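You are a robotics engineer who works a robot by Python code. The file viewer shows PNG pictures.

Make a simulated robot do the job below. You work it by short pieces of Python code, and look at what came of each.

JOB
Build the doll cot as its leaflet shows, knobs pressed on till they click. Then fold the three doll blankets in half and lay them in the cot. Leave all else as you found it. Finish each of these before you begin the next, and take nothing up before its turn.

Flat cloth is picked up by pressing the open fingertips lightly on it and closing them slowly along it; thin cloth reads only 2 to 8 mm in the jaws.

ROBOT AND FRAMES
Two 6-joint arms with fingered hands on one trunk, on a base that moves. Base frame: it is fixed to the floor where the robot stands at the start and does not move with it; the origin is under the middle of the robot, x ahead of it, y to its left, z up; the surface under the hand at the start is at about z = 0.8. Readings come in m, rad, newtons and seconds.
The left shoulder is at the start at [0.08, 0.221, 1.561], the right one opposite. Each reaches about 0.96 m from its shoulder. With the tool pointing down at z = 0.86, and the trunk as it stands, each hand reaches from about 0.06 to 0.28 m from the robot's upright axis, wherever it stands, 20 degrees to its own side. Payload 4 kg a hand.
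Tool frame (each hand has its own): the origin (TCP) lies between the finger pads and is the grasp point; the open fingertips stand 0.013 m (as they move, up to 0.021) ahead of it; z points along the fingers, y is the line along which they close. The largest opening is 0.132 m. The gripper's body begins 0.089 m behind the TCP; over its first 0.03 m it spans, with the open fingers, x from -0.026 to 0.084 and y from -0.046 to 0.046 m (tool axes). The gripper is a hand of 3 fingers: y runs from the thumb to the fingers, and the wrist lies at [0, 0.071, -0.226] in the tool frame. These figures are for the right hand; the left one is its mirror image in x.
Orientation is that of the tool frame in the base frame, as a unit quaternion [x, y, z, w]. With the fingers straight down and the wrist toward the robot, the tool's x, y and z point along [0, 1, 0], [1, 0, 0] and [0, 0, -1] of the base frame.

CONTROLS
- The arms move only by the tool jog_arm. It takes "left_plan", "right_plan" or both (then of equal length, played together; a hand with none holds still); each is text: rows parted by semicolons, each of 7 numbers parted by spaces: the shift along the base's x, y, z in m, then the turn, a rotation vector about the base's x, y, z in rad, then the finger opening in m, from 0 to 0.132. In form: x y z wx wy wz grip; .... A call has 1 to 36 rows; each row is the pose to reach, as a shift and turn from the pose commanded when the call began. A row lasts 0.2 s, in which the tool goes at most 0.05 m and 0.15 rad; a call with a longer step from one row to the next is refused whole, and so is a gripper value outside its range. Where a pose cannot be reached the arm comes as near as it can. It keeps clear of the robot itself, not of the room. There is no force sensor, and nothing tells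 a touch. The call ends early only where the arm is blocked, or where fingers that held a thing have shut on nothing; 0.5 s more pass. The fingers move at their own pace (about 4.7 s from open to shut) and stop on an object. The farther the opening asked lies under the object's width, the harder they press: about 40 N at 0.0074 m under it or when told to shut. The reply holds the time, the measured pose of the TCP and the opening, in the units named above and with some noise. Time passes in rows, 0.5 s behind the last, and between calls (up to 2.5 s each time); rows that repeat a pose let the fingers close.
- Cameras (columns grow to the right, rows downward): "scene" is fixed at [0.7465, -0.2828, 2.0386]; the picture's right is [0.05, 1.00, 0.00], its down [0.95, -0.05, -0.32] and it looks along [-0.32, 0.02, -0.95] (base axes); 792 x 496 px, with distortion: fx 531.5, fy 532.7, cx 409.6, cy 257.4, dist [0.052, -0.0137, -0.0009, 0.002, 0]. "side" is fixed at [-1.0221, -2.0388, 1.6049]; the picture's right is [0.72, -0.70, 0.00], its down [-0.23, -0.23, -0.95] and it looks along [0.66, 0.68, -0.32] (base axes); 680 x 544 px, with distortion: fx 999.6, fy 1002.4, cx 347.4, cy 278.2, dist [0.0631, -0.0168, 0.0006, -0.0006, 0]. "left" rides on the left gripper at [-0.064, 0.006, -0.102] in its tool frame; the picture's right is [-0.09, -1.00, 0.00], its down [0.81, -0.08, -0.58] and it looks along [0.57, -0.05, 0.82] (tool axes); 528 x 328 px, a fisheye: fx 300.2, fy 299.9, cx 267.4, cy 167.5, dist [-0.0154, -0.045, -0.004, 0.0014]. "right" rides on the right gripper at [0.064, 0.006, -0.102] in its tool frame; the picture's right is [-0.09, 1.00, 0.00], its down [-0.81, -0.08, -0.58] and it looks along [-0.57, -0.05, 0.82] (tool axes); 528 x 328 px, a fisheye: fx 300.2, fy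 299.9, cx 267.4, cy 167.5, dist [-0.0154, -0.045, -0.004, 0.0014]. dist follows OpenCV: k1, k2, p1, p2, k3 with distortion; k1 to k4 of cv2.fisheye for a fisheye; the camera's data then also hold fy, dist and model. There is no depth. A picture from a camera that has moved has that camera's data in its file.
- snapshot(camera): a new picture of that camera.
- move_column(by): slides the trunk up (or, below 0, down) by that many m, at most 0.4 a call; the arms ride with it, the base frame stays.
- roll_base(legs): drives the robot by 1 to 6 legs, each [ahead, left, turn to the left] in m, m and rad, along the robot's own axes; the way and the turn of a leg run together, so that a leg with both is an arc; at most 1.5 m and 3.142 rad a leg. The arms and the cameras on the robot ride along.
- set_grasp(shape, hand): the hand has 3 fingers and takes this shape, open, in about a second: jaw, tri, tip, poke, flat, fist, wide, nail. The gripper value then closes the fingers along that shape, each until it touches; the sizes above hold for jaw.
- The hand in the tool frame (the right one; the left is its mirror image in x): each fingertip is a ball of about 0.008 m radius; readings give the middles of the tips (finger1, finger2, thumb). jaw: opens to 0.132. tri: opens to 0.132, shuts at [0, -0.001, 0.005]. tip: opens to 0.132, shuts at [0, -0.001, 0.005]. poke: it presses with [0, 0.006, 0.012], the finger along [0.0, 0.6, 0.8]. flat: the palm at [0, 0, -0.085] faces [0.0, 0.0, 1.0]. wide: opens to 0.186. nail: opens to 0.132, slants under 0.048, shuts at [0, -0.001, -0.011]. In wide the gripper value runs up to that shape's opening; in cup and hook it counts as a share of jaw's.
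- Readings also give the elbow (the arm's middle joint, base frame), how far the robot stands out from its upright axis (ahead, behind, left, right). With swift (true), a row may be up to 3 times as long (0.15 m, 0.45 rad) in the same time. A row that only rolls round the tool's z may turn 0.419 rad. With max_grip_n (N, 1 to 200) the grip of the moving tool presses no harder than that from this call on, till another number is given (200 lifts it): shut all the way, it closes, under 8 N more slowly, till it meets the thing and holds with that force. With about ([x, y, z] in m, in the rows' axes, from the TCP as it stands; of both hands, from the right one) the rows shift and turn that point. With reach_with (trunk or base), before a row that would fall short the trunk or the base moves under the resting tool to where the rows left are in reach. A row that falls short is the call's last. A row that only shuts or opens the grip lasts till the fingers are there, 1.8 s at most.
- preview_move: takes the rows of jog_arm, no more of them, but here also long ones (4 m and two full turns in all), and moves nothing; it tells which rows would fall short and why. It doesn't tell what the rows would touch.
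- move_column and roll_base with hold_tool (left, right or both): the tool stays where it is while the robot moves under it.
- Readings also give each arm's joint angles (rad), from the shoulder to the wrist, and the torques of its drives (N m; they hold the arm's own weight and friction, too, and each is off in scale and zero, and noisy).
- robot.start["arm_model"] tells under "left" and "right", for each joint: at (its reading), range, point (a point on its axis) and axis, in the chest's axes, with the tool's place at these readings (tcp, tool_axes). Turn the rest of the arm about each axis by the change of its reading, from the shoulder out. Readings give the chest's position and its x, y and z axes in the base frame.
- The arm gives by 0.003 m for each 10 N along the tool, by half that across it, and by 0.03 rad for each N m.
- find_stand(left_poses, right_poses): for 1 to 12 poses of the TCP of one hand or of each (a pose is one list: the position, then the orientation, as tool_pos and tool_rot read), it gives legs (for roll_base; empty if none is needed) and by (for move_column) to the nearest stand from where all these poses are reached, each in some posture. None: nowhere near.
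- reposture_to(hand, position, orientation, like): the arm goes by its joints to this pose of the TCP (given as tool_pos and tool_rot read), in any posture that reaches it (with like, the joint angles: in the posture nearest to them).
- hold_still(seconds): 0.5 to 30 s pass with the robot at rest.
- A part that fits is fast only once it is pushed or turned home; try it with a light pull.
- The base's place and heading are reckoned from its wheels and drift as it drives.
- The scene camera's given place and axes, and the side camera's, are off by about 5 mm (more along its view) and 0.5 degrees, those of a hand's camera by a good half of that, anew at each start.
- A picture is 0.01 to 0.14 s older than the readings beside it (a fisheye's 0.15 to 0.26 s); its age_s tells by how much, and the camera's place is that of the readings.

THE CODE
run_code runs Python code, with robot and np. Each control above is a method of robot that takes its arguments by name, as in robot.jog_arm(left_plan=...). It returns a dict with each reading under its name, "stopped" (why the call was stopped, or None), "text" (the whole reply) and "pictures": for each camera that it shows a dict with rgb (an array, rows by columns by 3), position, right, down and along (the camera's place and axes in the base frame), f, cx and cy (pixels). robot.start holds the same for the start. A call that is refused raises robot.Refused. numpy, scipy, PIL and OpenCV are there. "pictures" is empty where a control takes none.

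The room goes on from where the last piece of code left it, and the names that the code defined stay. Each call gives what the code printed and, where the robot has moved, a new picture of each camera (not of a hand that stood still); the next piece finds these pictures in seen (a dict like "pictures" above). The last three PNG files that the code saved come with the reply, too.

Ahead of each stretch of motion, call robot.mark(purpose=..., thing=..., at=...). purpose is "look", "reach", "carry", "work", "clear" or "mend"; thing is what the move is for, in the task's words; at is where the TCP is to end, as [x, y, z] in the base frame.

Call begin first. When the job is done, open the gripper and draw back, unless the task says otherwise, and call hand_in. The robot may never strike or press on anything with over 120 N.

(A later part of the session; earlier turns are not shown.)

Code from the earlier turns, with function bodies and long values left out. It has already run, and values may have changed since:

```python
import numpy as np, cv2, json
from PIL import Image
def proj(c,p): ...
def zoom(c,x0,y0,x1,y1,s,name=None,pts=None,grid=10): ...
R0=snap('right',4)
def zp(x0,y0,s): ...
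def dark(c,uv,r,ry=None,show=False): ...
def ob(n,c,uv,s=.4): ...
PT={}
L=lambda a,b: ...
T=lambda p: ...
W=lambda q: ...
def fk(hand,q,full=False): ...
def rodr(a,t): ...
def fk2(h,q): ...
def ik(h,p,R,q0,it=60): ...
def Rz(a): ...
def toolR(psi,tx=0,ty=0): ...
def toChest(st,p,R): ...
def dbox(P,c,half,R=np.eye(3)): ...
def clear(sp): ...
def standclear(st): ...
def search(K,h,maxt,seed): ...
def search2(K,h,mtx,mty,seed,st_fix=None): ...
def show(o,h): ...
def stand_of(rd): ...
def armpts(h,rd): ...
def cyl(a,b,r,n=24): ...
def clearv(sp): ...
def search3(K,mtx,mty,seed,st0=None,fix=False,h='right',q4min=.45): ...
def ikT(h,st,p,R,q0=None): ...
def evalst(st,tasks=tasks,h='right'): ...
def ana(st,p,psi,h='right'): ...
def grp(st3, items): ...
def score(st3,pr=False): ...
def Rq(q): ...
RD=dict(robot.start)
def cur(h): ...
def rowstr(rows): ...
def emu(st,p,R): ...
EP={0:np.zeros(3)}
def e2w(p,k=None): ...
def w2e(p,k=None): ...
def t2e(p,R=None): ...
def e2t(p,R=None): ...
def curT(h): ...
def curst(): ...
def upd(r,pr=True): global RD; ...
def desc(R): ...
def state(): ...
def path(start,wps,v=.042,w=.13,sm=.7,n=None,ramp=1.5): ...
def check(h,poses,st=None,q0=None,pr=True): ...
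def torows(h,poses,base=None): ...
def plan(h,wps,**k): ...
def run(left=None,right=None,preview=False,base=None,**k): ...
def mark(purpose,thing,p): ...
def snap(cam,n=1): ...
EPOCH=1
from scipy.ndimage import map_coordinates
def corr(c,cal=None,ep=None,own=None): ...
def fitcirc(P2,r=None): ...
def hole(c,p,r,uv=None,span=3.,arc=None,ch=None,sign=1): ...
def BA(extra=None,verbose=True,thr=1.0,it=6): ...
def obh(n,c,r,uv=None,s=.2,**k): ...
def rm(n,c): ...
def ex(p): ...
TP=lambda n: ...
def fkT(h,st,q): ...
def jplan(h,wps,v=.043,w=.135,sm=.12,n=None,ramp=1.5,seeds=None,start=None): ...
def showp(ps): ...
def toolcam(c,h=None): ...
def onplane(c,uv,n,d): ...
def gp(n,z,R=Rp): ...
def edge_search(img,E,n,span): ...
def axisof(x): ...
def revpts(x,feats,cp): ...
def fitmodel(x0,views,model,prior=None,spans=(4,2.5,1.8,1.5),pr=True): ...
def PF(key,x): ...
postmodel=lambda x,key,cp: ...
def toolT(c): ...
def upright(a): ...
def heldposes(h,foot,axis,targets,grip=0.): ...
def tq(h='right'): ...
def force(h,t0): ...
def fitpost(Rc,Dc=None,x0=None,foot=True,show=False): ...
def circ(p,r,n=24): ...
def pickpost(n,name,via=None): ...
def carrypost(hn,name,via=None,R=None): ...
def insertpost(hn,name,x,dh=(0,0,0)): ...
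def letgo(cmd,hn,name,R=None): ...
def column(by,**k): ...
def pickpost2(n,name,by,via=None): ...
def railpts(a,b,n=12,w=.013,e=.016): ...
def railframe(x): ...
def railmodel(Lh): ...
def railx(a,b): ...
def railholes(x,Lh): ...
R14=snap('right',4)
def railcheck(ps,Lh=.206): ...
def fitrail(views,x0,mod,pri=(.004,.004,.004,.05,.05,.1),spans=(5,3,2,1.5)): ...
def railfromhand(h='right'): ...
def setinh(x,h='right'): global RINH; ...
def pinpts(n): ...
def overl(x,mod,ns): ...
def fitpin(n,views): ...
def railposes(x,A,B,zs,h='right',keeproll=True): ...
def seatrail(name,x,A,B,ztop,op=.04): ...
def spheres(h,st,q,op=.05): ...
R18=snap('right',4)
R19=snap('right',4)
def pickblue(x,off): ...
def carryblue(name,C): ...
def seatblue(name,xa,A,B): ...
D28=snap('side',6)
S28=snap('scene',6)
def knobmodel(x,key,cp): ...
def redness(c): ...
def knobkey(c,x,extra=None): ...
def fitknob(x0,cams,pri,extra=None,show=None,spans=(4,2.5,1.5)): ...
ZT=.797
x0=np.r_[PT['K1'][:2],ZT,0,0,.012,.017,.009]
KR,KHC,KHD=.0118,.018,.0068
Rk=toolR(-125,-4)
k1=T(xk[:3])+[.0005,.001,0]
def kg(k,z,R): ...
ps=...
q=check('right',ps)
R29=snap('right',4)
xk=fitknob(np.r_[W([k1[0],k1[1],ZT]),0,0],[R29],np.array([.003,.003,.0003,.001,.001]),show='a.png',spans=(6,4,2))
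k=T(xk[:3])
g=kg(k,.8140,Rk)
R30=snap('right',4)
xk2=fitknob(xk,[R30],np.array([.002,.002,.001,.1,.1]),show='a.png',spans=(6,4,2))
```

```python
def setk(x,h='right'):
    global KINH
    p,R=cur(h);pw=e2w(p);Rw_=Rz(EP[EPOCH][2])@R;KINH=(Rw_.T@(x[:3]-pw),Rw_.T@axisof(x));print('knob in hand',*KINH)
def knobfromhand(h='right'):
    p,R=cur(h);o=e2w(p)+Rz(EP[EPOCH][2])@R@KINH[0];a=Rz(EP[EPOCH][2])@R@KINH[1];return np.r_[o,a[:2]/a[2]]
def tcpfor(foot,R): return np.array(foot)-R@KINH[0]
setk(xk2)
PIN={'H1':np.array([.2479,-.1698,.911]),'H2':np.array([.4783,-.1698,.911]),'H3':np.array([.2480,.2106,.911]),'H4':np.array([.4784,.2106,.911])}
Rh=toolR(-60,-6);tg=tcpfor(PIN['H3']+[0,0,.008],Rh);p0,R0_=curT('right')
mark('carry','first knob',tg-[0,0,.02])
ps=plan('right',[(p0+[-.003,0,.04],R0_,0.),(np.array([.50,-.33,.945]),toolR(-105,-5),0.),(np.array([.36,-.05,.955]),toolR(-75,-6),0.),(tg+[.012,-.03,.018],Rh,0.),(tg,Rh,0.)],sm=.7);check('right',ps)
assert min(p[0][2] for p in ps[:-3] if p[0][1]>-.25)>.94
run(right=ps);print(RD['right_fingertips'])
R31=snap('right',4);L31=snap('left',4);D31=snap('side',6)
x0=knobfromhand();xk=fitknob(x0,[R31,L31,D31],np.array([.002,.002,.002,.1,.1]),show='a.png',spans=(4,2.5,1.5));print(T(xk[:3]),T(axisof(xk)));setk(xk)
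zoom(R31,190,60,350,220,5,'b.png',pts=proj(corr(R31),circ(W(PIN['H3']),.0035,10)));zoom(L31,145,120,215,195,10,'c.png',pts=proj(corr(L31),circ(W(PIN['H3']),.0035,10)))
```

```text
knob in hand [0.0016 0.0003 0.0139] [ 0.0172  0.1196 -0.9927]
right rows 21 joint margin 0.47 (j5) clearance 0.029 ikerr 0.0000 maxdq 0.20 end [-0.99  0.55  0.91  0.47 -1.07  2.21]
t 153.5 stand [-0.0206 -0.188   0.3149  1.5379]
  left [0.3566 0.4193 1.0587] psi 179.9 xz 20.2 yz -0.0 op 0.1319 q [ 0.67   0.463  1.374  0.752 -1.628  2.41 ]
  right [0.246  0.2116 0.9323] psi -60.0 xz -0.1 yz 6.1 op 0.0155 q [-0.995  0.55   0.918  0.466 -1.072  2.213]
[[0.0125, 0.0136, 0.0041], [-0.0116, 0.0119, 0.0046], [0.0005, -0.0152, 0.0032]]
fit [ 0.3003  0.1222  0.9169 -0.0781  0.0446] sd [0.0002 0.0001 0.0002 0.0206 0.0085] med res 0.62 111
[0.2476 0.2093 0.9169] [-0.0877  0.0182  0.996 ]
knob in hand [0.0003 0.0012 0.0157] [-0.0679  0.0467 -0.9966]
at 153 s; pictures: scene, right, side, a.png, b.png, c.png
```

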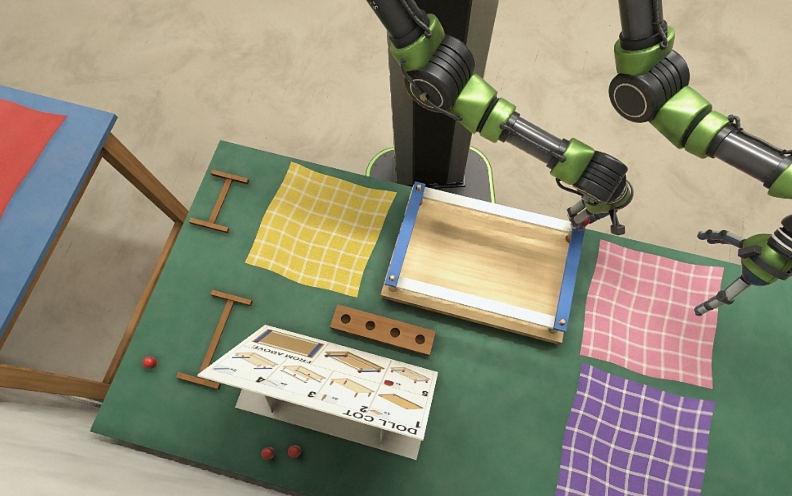

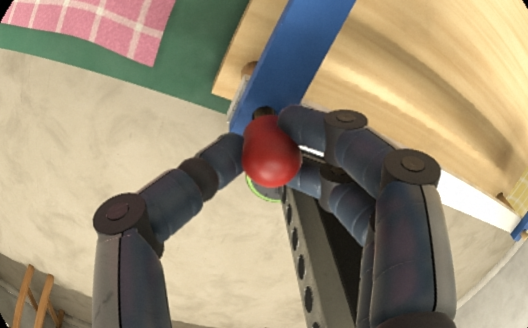

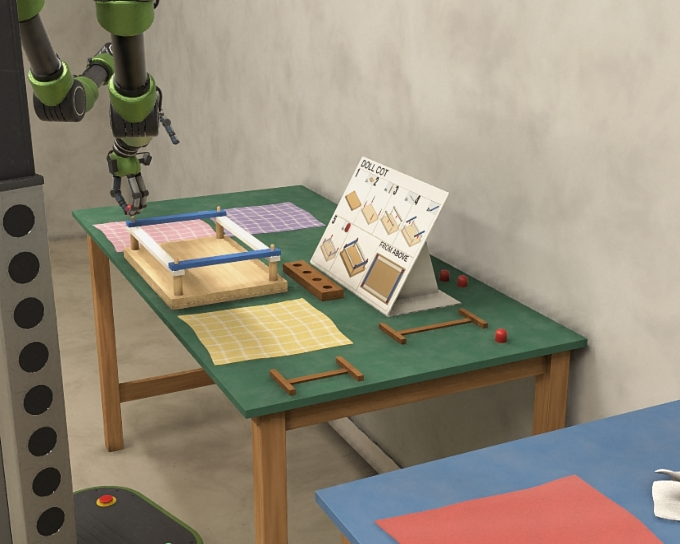

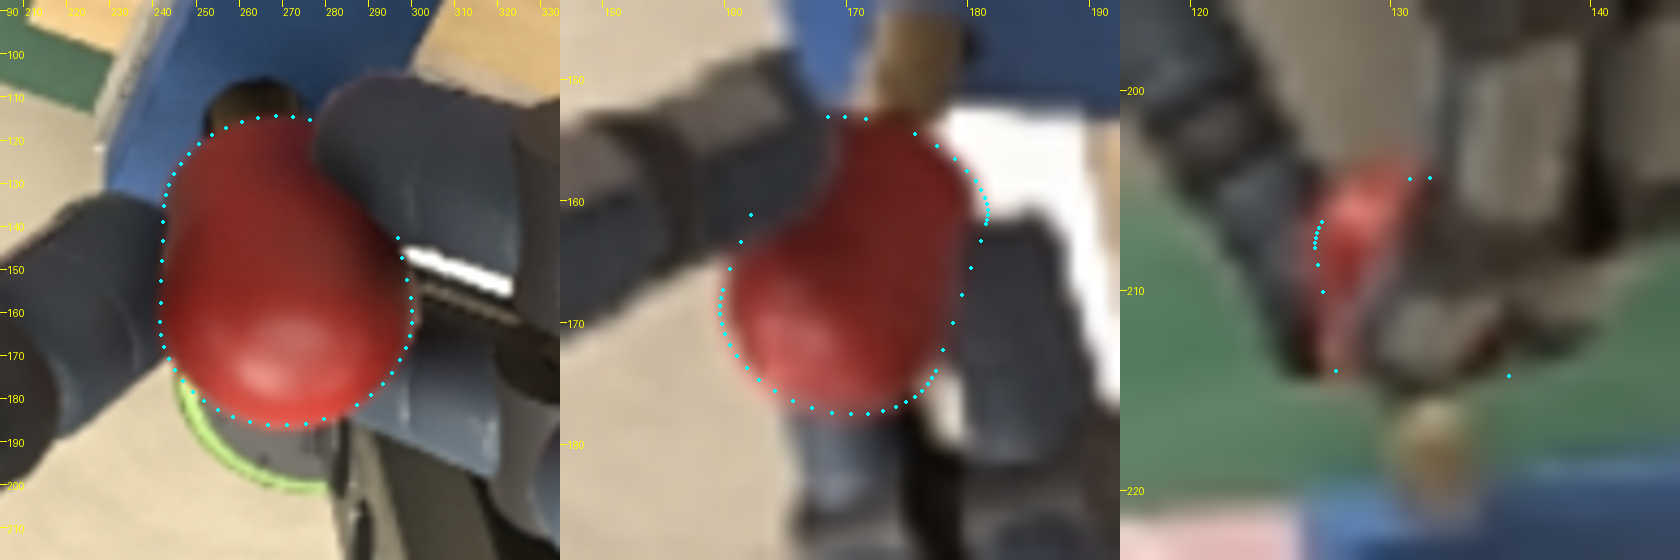

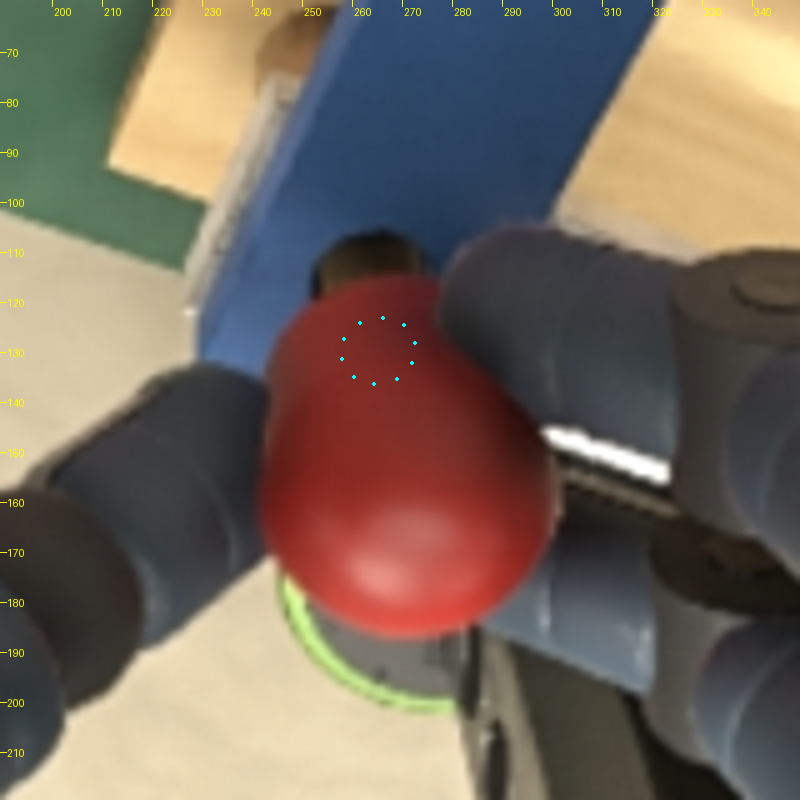

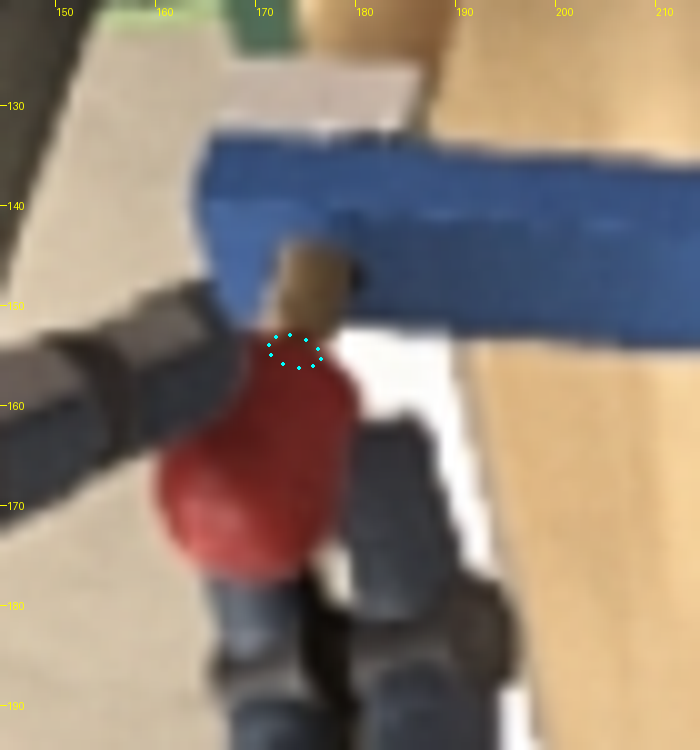

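```python
foot=T(xk[:3]);ax=np.array([-.05,.005,1]);ax/=np.linalg.norm(ax)
ps=heldposes('right',foot,ax,[PIN['H3']+[0,0,d] for d in(.003,0.,-.003,-.006,-.009,-.012,-.014)]);t0=tq();showp(ps[-1:])
run(right=ps);cmd=ps[-1];dev=curT('right')[0]-cmd[0];print('dev',dev,force('right',t0),RD['right_fingertips'])
R32=snap('right',4);L32=snap('left',4);D32=snap('side',6)
x0=knobfromhand();xk=fitknob(x0,[R32,L32],np.array([.002,.002,.003,.1,.1]),show='a.png',spans=(5,2.5,1.5));print(T(xk[:3]),T(axisof(xk)))
zoom(L32,145,120,215,195,10,'c.png',pts=proj(corr(L32),circ(W(PIN['H3'])-[0,0,.012],.012,20)));zoom(D32,115,200,155,240,16,'b.png')
```

```text
[0.2472 0.2128 0.9125] psi -59.8 xz -2.4 yz 4.4 0.0
t 155.3 stand [-0.0214 -0.1889  0.3149  1.5381]
  left [0.3563 0.4193 1.0589] psi 180.0 xz 20.2 yz -0.0 op 0.1319 q [ 0.67   0.464  1.368  0.752 -1.627  2.409]
  right [0.2471 0.2142 0.9161] psi -59.8 xz -2.3 yz 4.0 op 0.0151 q [-0.972  0.59   0.794  0.553 -1.016  2.136]
dev [-0.      0.0014  0.0036] [-0.5693 -1.4947  8.2117] [[0.0117, 0.0132, 0.0045], [-0.0116, 0.0119, 0.0046], [0.0005, -0.0152, 0.0032]]
fit [ 0.3012  0.1253  0.9004 -0.0072  0.0143] sd [0.0002 0.0001 0.0003 0.0229 0.0114] med res 0.8 99
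[0.2475 0.2125 0.9004] [-0.0113  0.0114  0.9999]
at 155 s; pictures: scene, right, side, a.png, c.png, b.png
```

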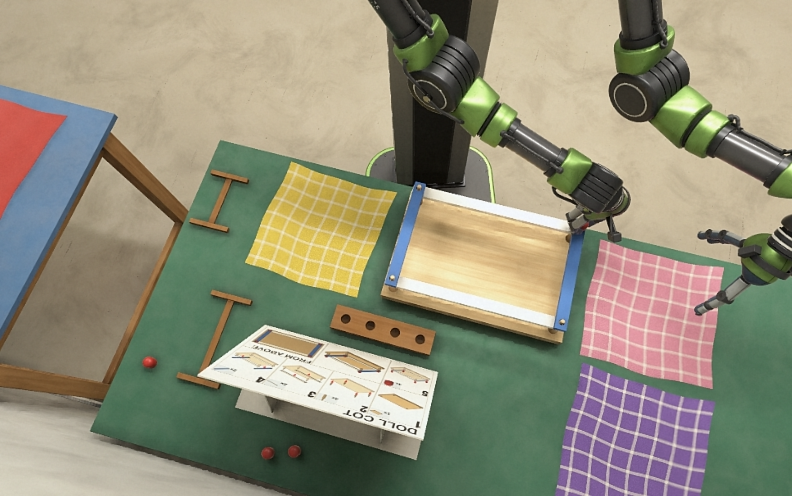

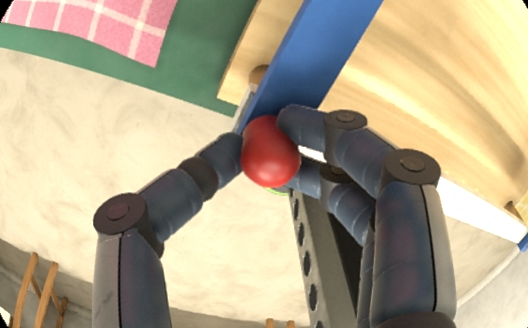

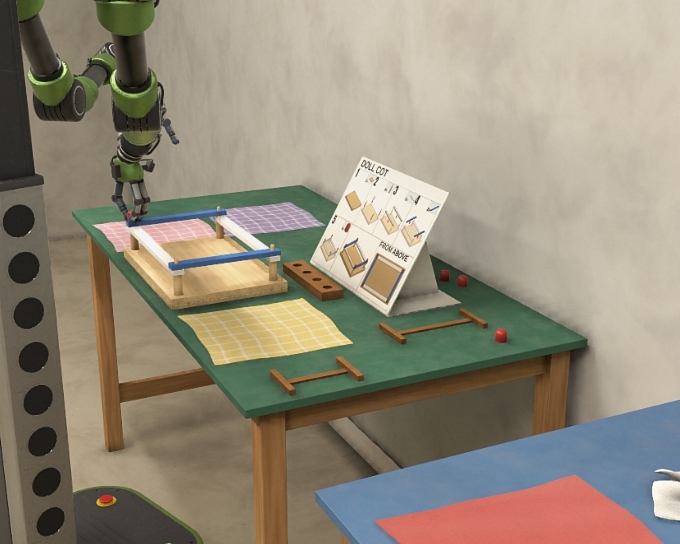

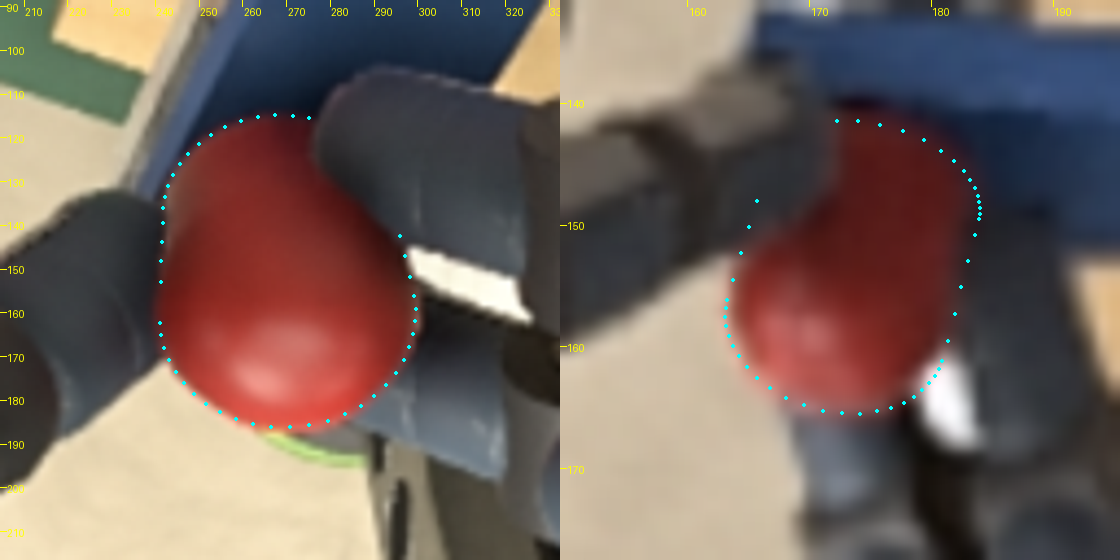

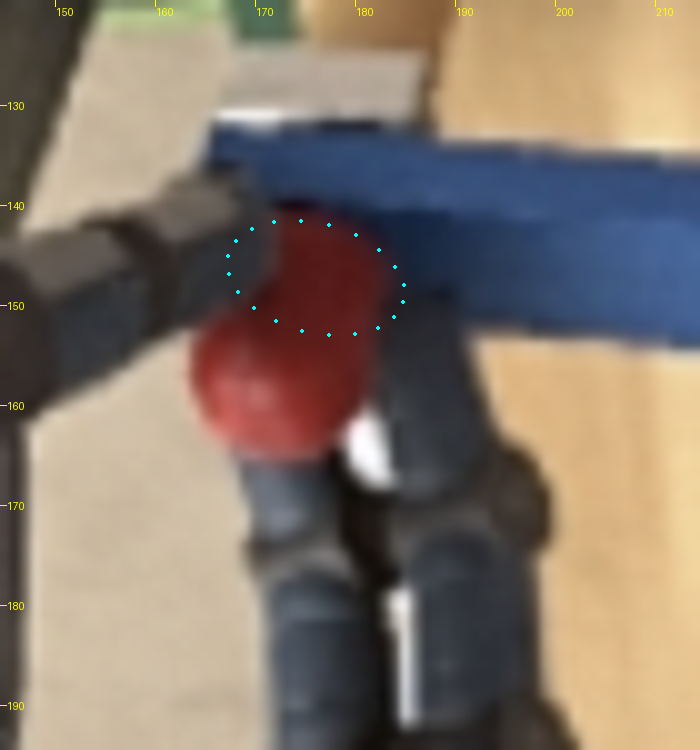

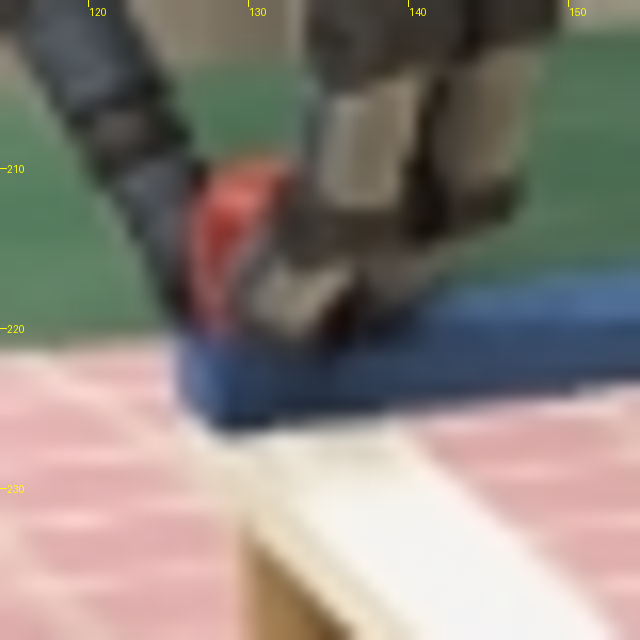

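```python
mark('work','first knob',curT('right')[0]-[0,0,.002])
ps=[(cmd[0]+[0,-.004*d/.012,-d],cmd[1],0.) for d in(.003,.006,.009,.012)]
run(right=ps,base={'right':cmd[:2]});cmd=ps[-1];dev=curT('right')[0]-cmd[0];print('dev',dev,force('right',t0),RD['right_fingertips'])
R33=snap('right',4);L33=snap('left',4);D33=snap('side',6)
xk=fitknob(xk,[R33,L33],np.array([.002,.002,.003,.1,.1]),show='a.png',spans=(5,2.5,1.5));print(T(xk[:3]),T(axisof(xk)))
zoom(L33,145,120,215,195,10,'c.png',pts=proj(corr(L33),circ(W(PIN['H3'])-[0,0,.012],.012,20)));zoom(D33,115,200,155,240,16,'b.png')
```

```text
t 156.5 stand [-0.0229 -0.191   0.315   1.5383]
  left [0.3557 0.4186 1.0594] psi 179.9 xz 20.1 yz -0.1 op 0.1319 q [ 0.67   0.468  1.363  0.752 -1.625  2.407]
  right [0.2471 0.2143 0.9141] psi -59.8 xz -1.9 yz 3.6 op 0.0175 q [-0.97   0.593  0.78   0.562 -0.998  2.124]
dev [-0.0001  0.0055  0.0136] [-2.1251 -3.0467 27.959 ] [[0.0118, 0.0146, 0.0044], [-0.0132, 0.0136, 0.0061], [-0.0001, -0.0129, 0.0026]]
fit [ 0.3012  0.1255  0.8991 -0.0185 -0.0939] sd [0.0002 0.0002 0.0002 0.0228 0.016 ] med res 0.77 99
[0.2474 0.2127 0.8991] [ 0.0115 -0.0946  0.9955]
at 156 s; pictures: scene, side, a.png, c.png, b.png
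```

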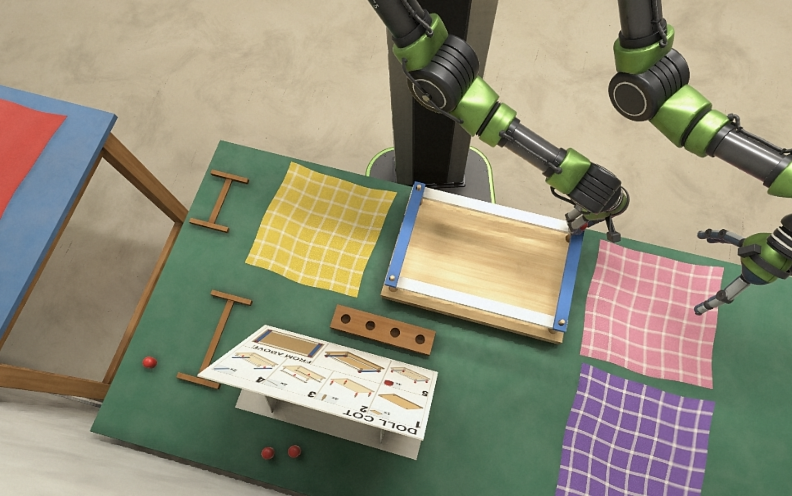

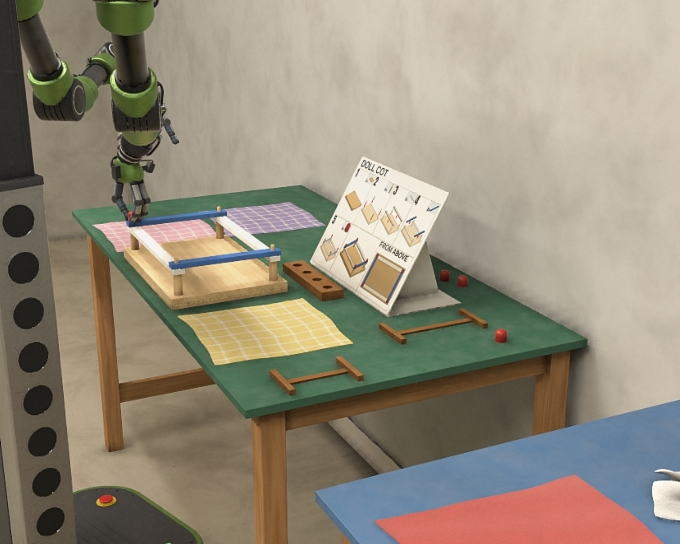

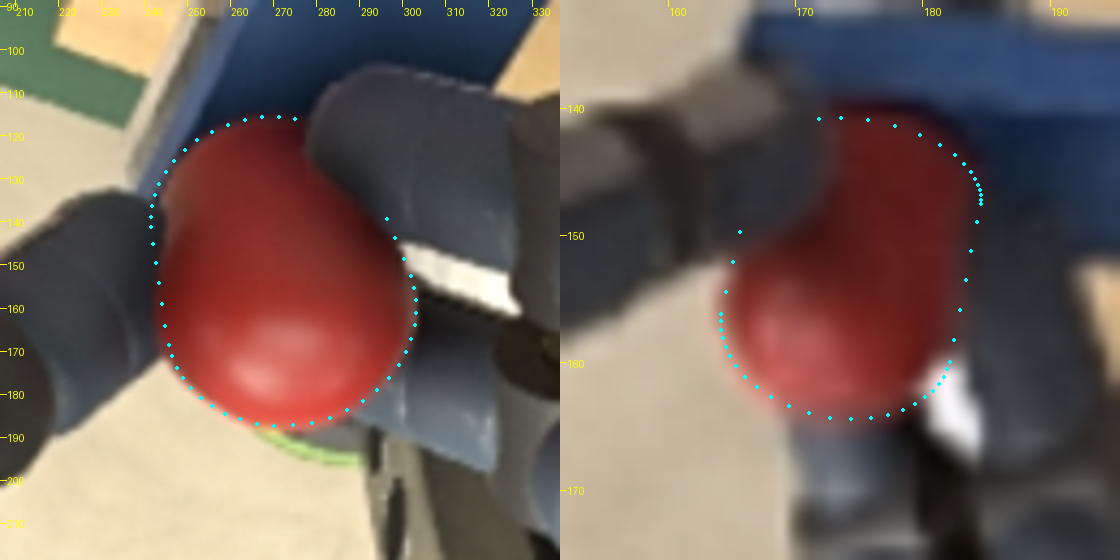

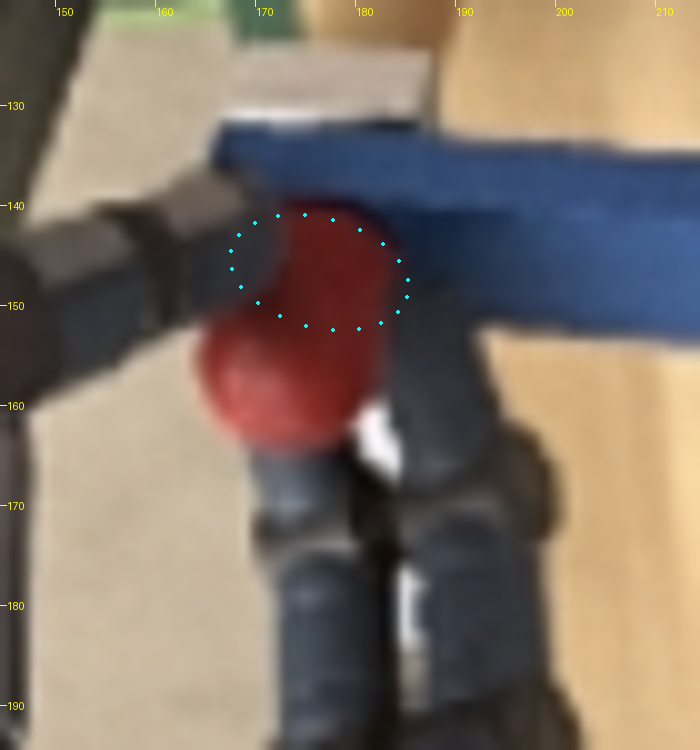

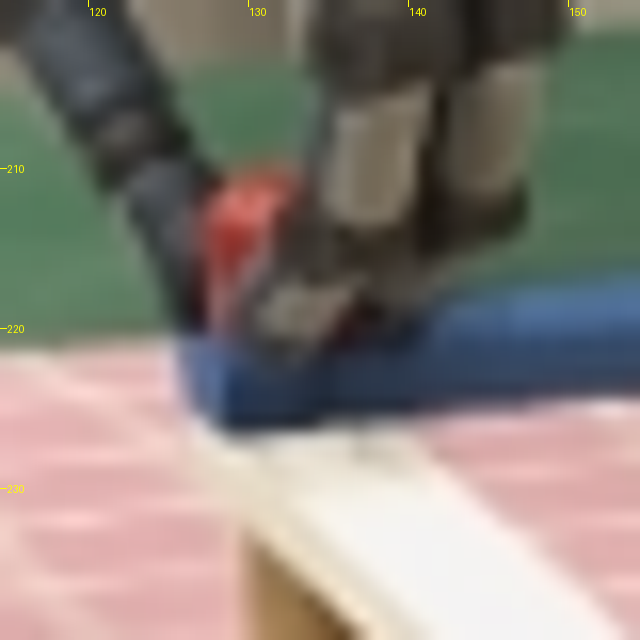

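```python
pz=np.array([.2471,.2125,.9180])
ps=[((cmd[0]+pz)/2,cmd[1],0.),(pz-[0,0,.003],cmd[1],0.),(pz,cmd[1],0.)]
run(right=ps,base={'right':cmd[:2]});cmd=ps[-1];dev=curT('right')[0]-cmd[0];print('dev',dev,force('right',t0),RD['right_fingertips'])
R34=snap('right',4);L34=snap('left',4);D34=snap('side',6)
def pair(cs,box,s,name):
    ims=[zoom(c,*box,s) for c in cs];o=Image.new('RGB',(sum(i.width for i in ims),ims[0].height))
    for k,i in enumerate(ims): o.paste(i,(k*ims[0].width,0))
    o.save(name)
pair([L31,L33,L34],(155,95,205,180),10,'a.png');pair([D31,D33,D34],(118,200,150,255),16,'b.png');pair([R33,R34],(200,50,330,200),6,'c.png')
```

```text
t 158.4 stand [-0.0208 -0.1876  0.315   1.5379]
  left [0.3565 0.4199 1.0587] psi 180.0 xz 20.2 yz -0.0 op 0.1319 q [ 0.67   0.464  1.374  0.752 -1.628  2.41 ]
  right [0.2464 0.2122 0.918 ] psi -59.7 xz -2.3 yz 4.3 op 0.0167 q [-0.974  0.576  0.827  0.541 -1.033  2.152]
dev [-0.0007 -0.0003  0.    ] [-0.6667  0.7995 -0.6634] [[0.0125, 0.0151, 0.0044], [-0.0132, 0.0136, 0.0061], [-0.0001, -0.0128, 0.0006]]
at 158 s; pictures: scene, right, side, a.png, b.png, c.png
```

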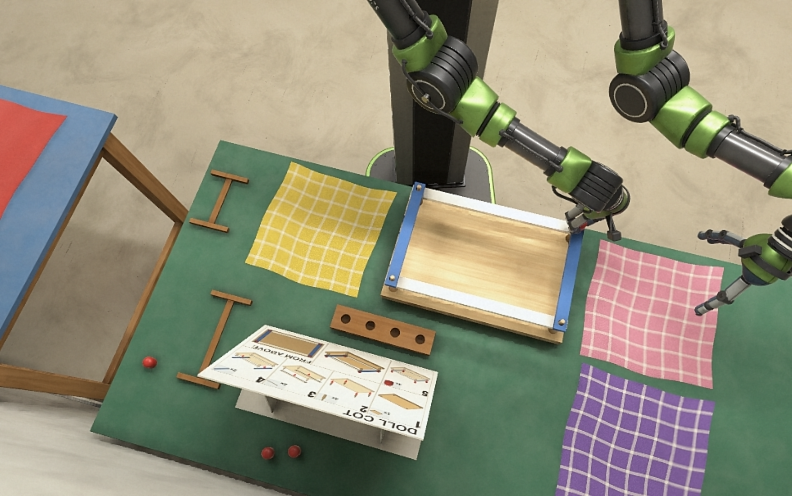

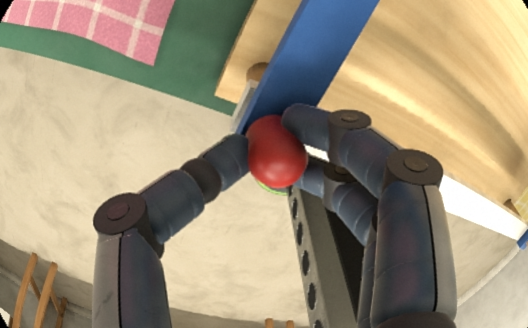

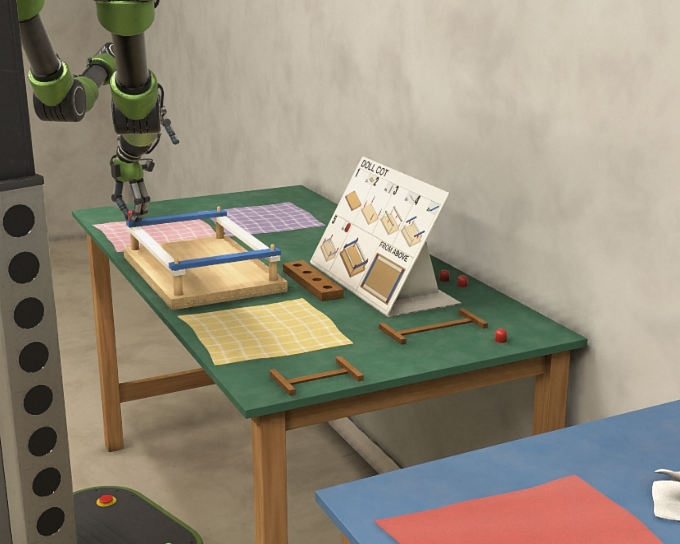

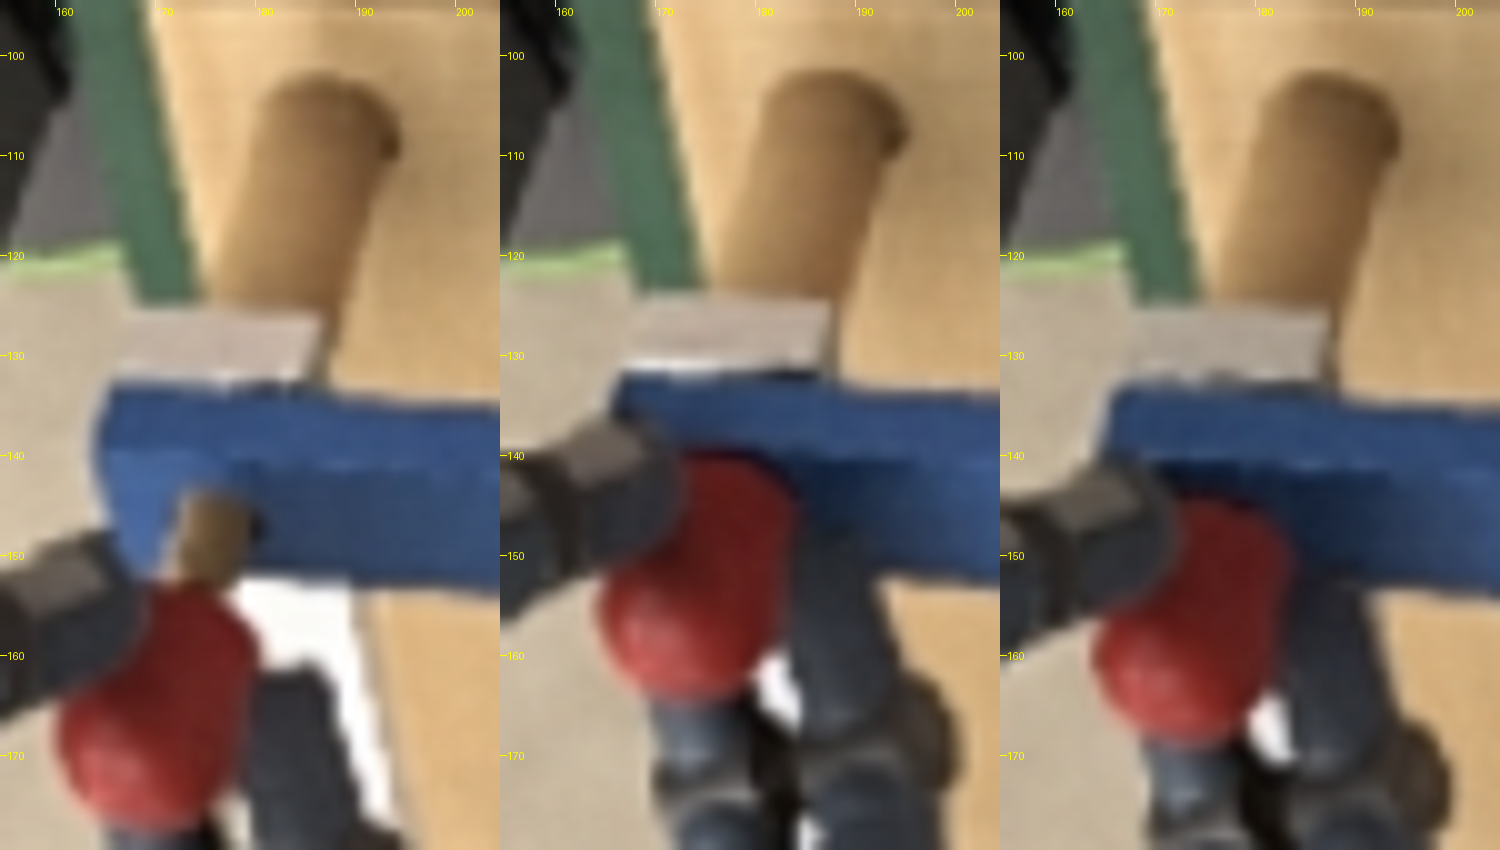

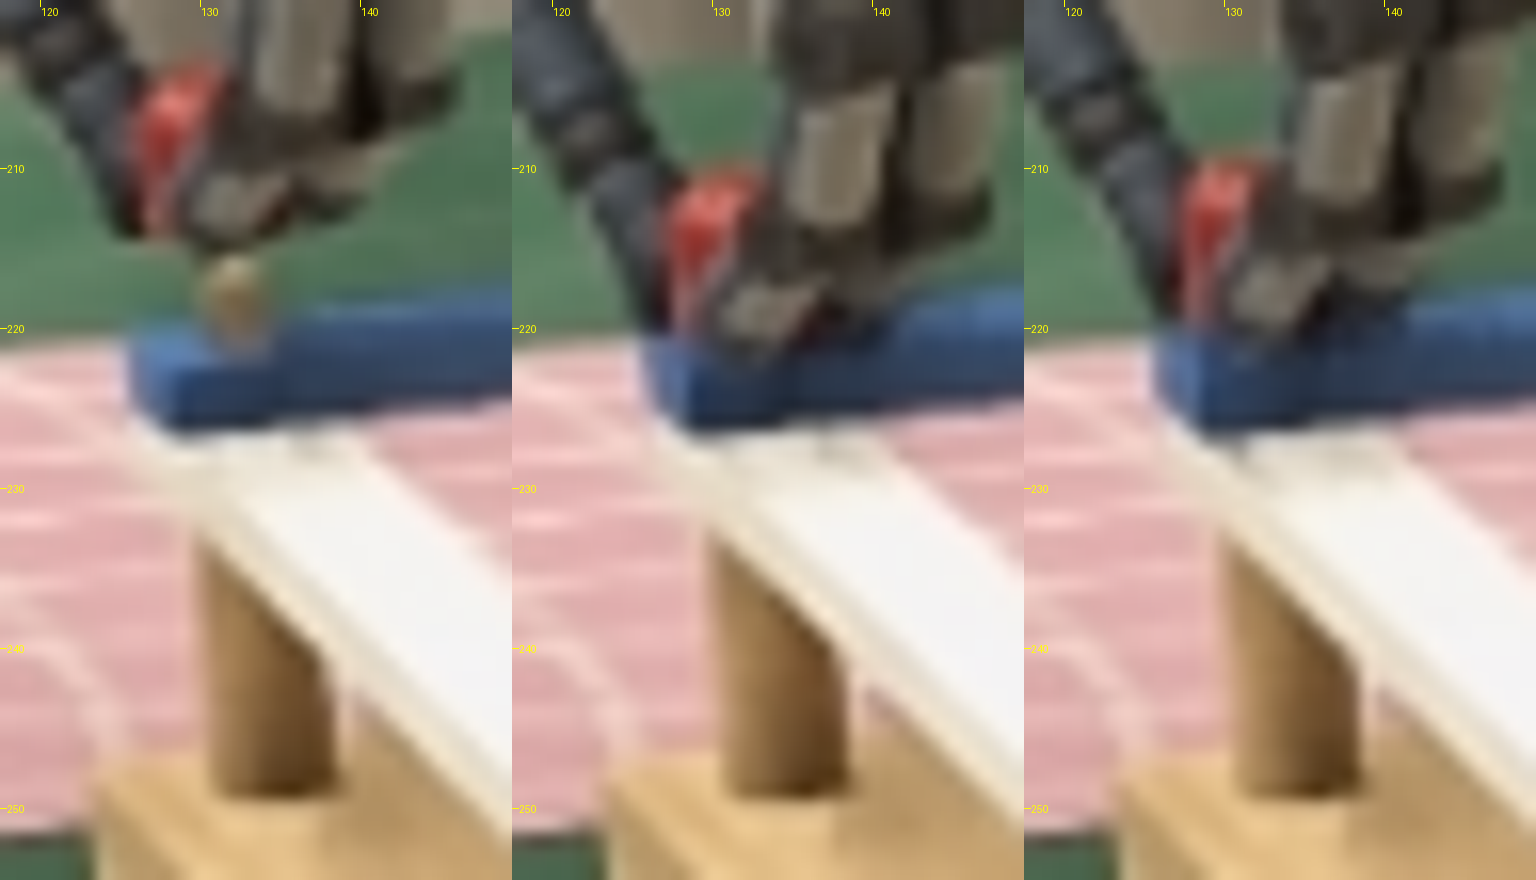

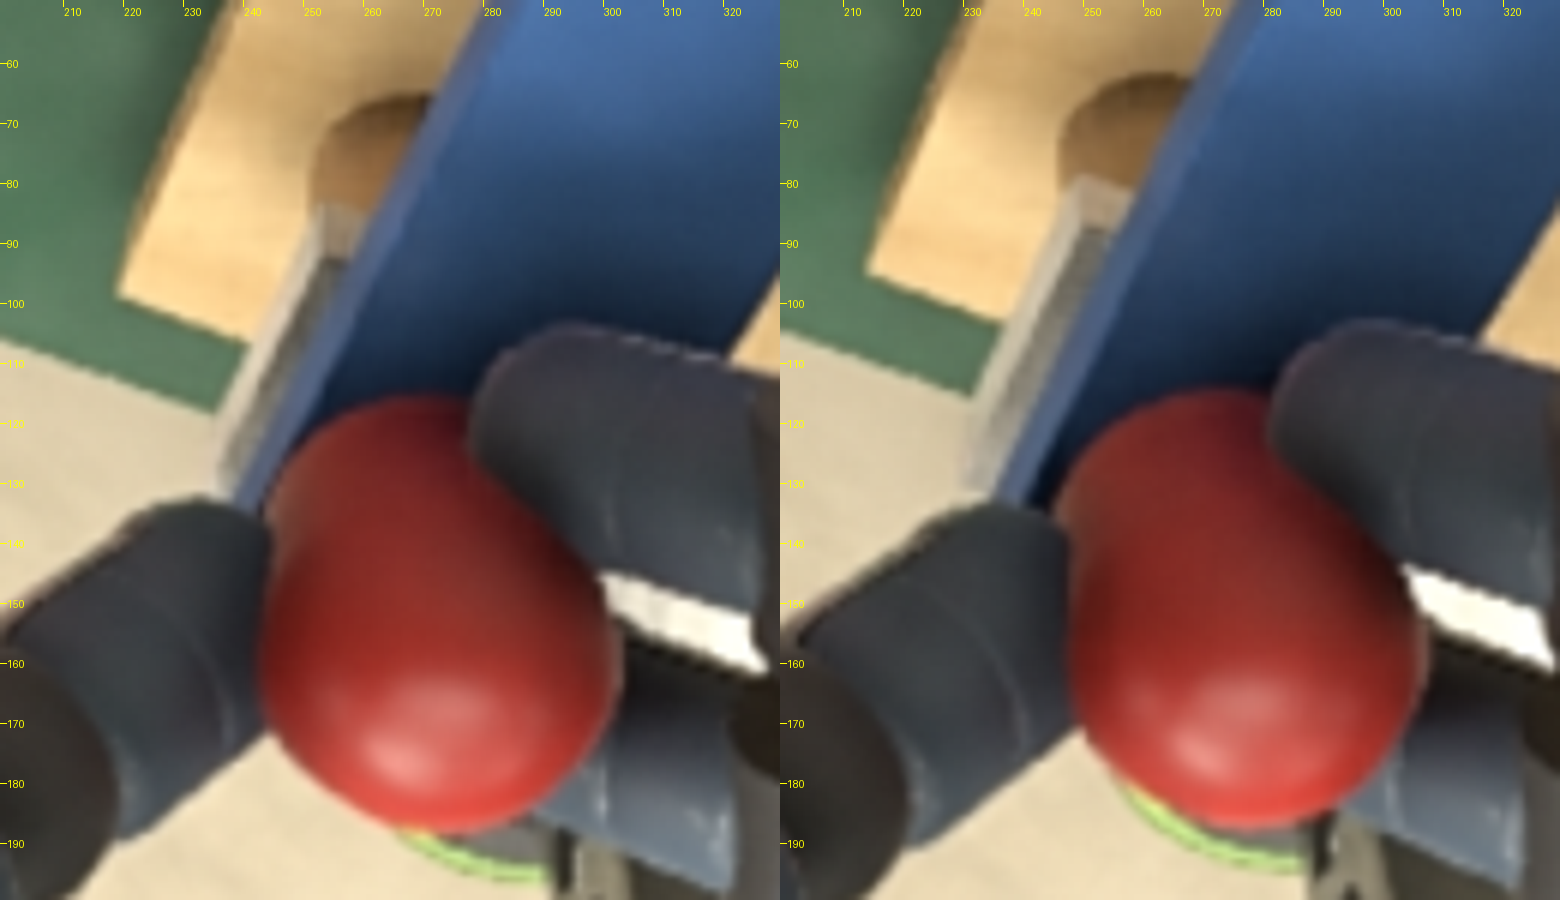

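```python
q=np.array([.2471,.2125,.9152]);Rn=toolR(-60,-3);kc=np.array([.2474,.2115,0])
def nest(kc,z,R): p=np.array(kc,float)-R[:,1]*.0037;p[2]=z;return p
mark('work','first knob',nest(kc,.933,Rn))
ps=[(q,cmd[1],0.),(q,cmd[1],.03),(q+[0,0,.012],cmd[1],.03),(nest(kc,.941,Rn),Rn,.02),(nest(kc,.941,Rn),Rn,0.),(nest(kc,.938,Rn),Rn,0.)]
run(right=ps,base={'right':cmd[:2]},max_grip_n=40);print(RD['right_fingertips']);t0=tq()
R35=snap('right',4);L35=snap('left',4);D35=snap('side',6)
xk=fitknob(np.r_[W(kc+[0,0,.9]),0,0],[R35,L35,D35],np.array([.002,.002,.003,.05,.05]),show='a.png',spans=(5,2.5,1.5));print(T(xk[:3]),T(axisof(xk)))
pair([L31,L33,L35],(155,95,205,190),10,'b.png');pair([D31,D33,D35],(118,195,150,240),16,'c.png')
```

```text
t 162.0 stand [-0.0208 -0.1875  0.315   1.5379]
  left [0.3566 0.4199 1.0585] psi 180.0 xz 20.2 yz -0.0 op 0.1319 q [ 0.67   0.464  1.372  0.752 -1.628  2.41 ]
  right [0.2452 0.2146 0.9383] psi -59.9 xz -0.1 yz 2.8 op 0.0 q [-0.979  0.52   0.976  0.52  -1.068  2.185]
[[0.0122, -0.0004, 0.0023], [-0.012, -0.0006, 0.003], [0.0001, 0.0008, -0.0002]]
fit [0.301  0.1223 0.8996 0.0094 0.1331] sd [0.0001 0.0001 0.0003 0.022  0.0289] med res 0.52 125
[0.2482 0.2096 0.8996] [-0.0321  0.1284  0.9912]
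at 162 s; pictures: scene, right, side, a.png, b.png, c.png
```

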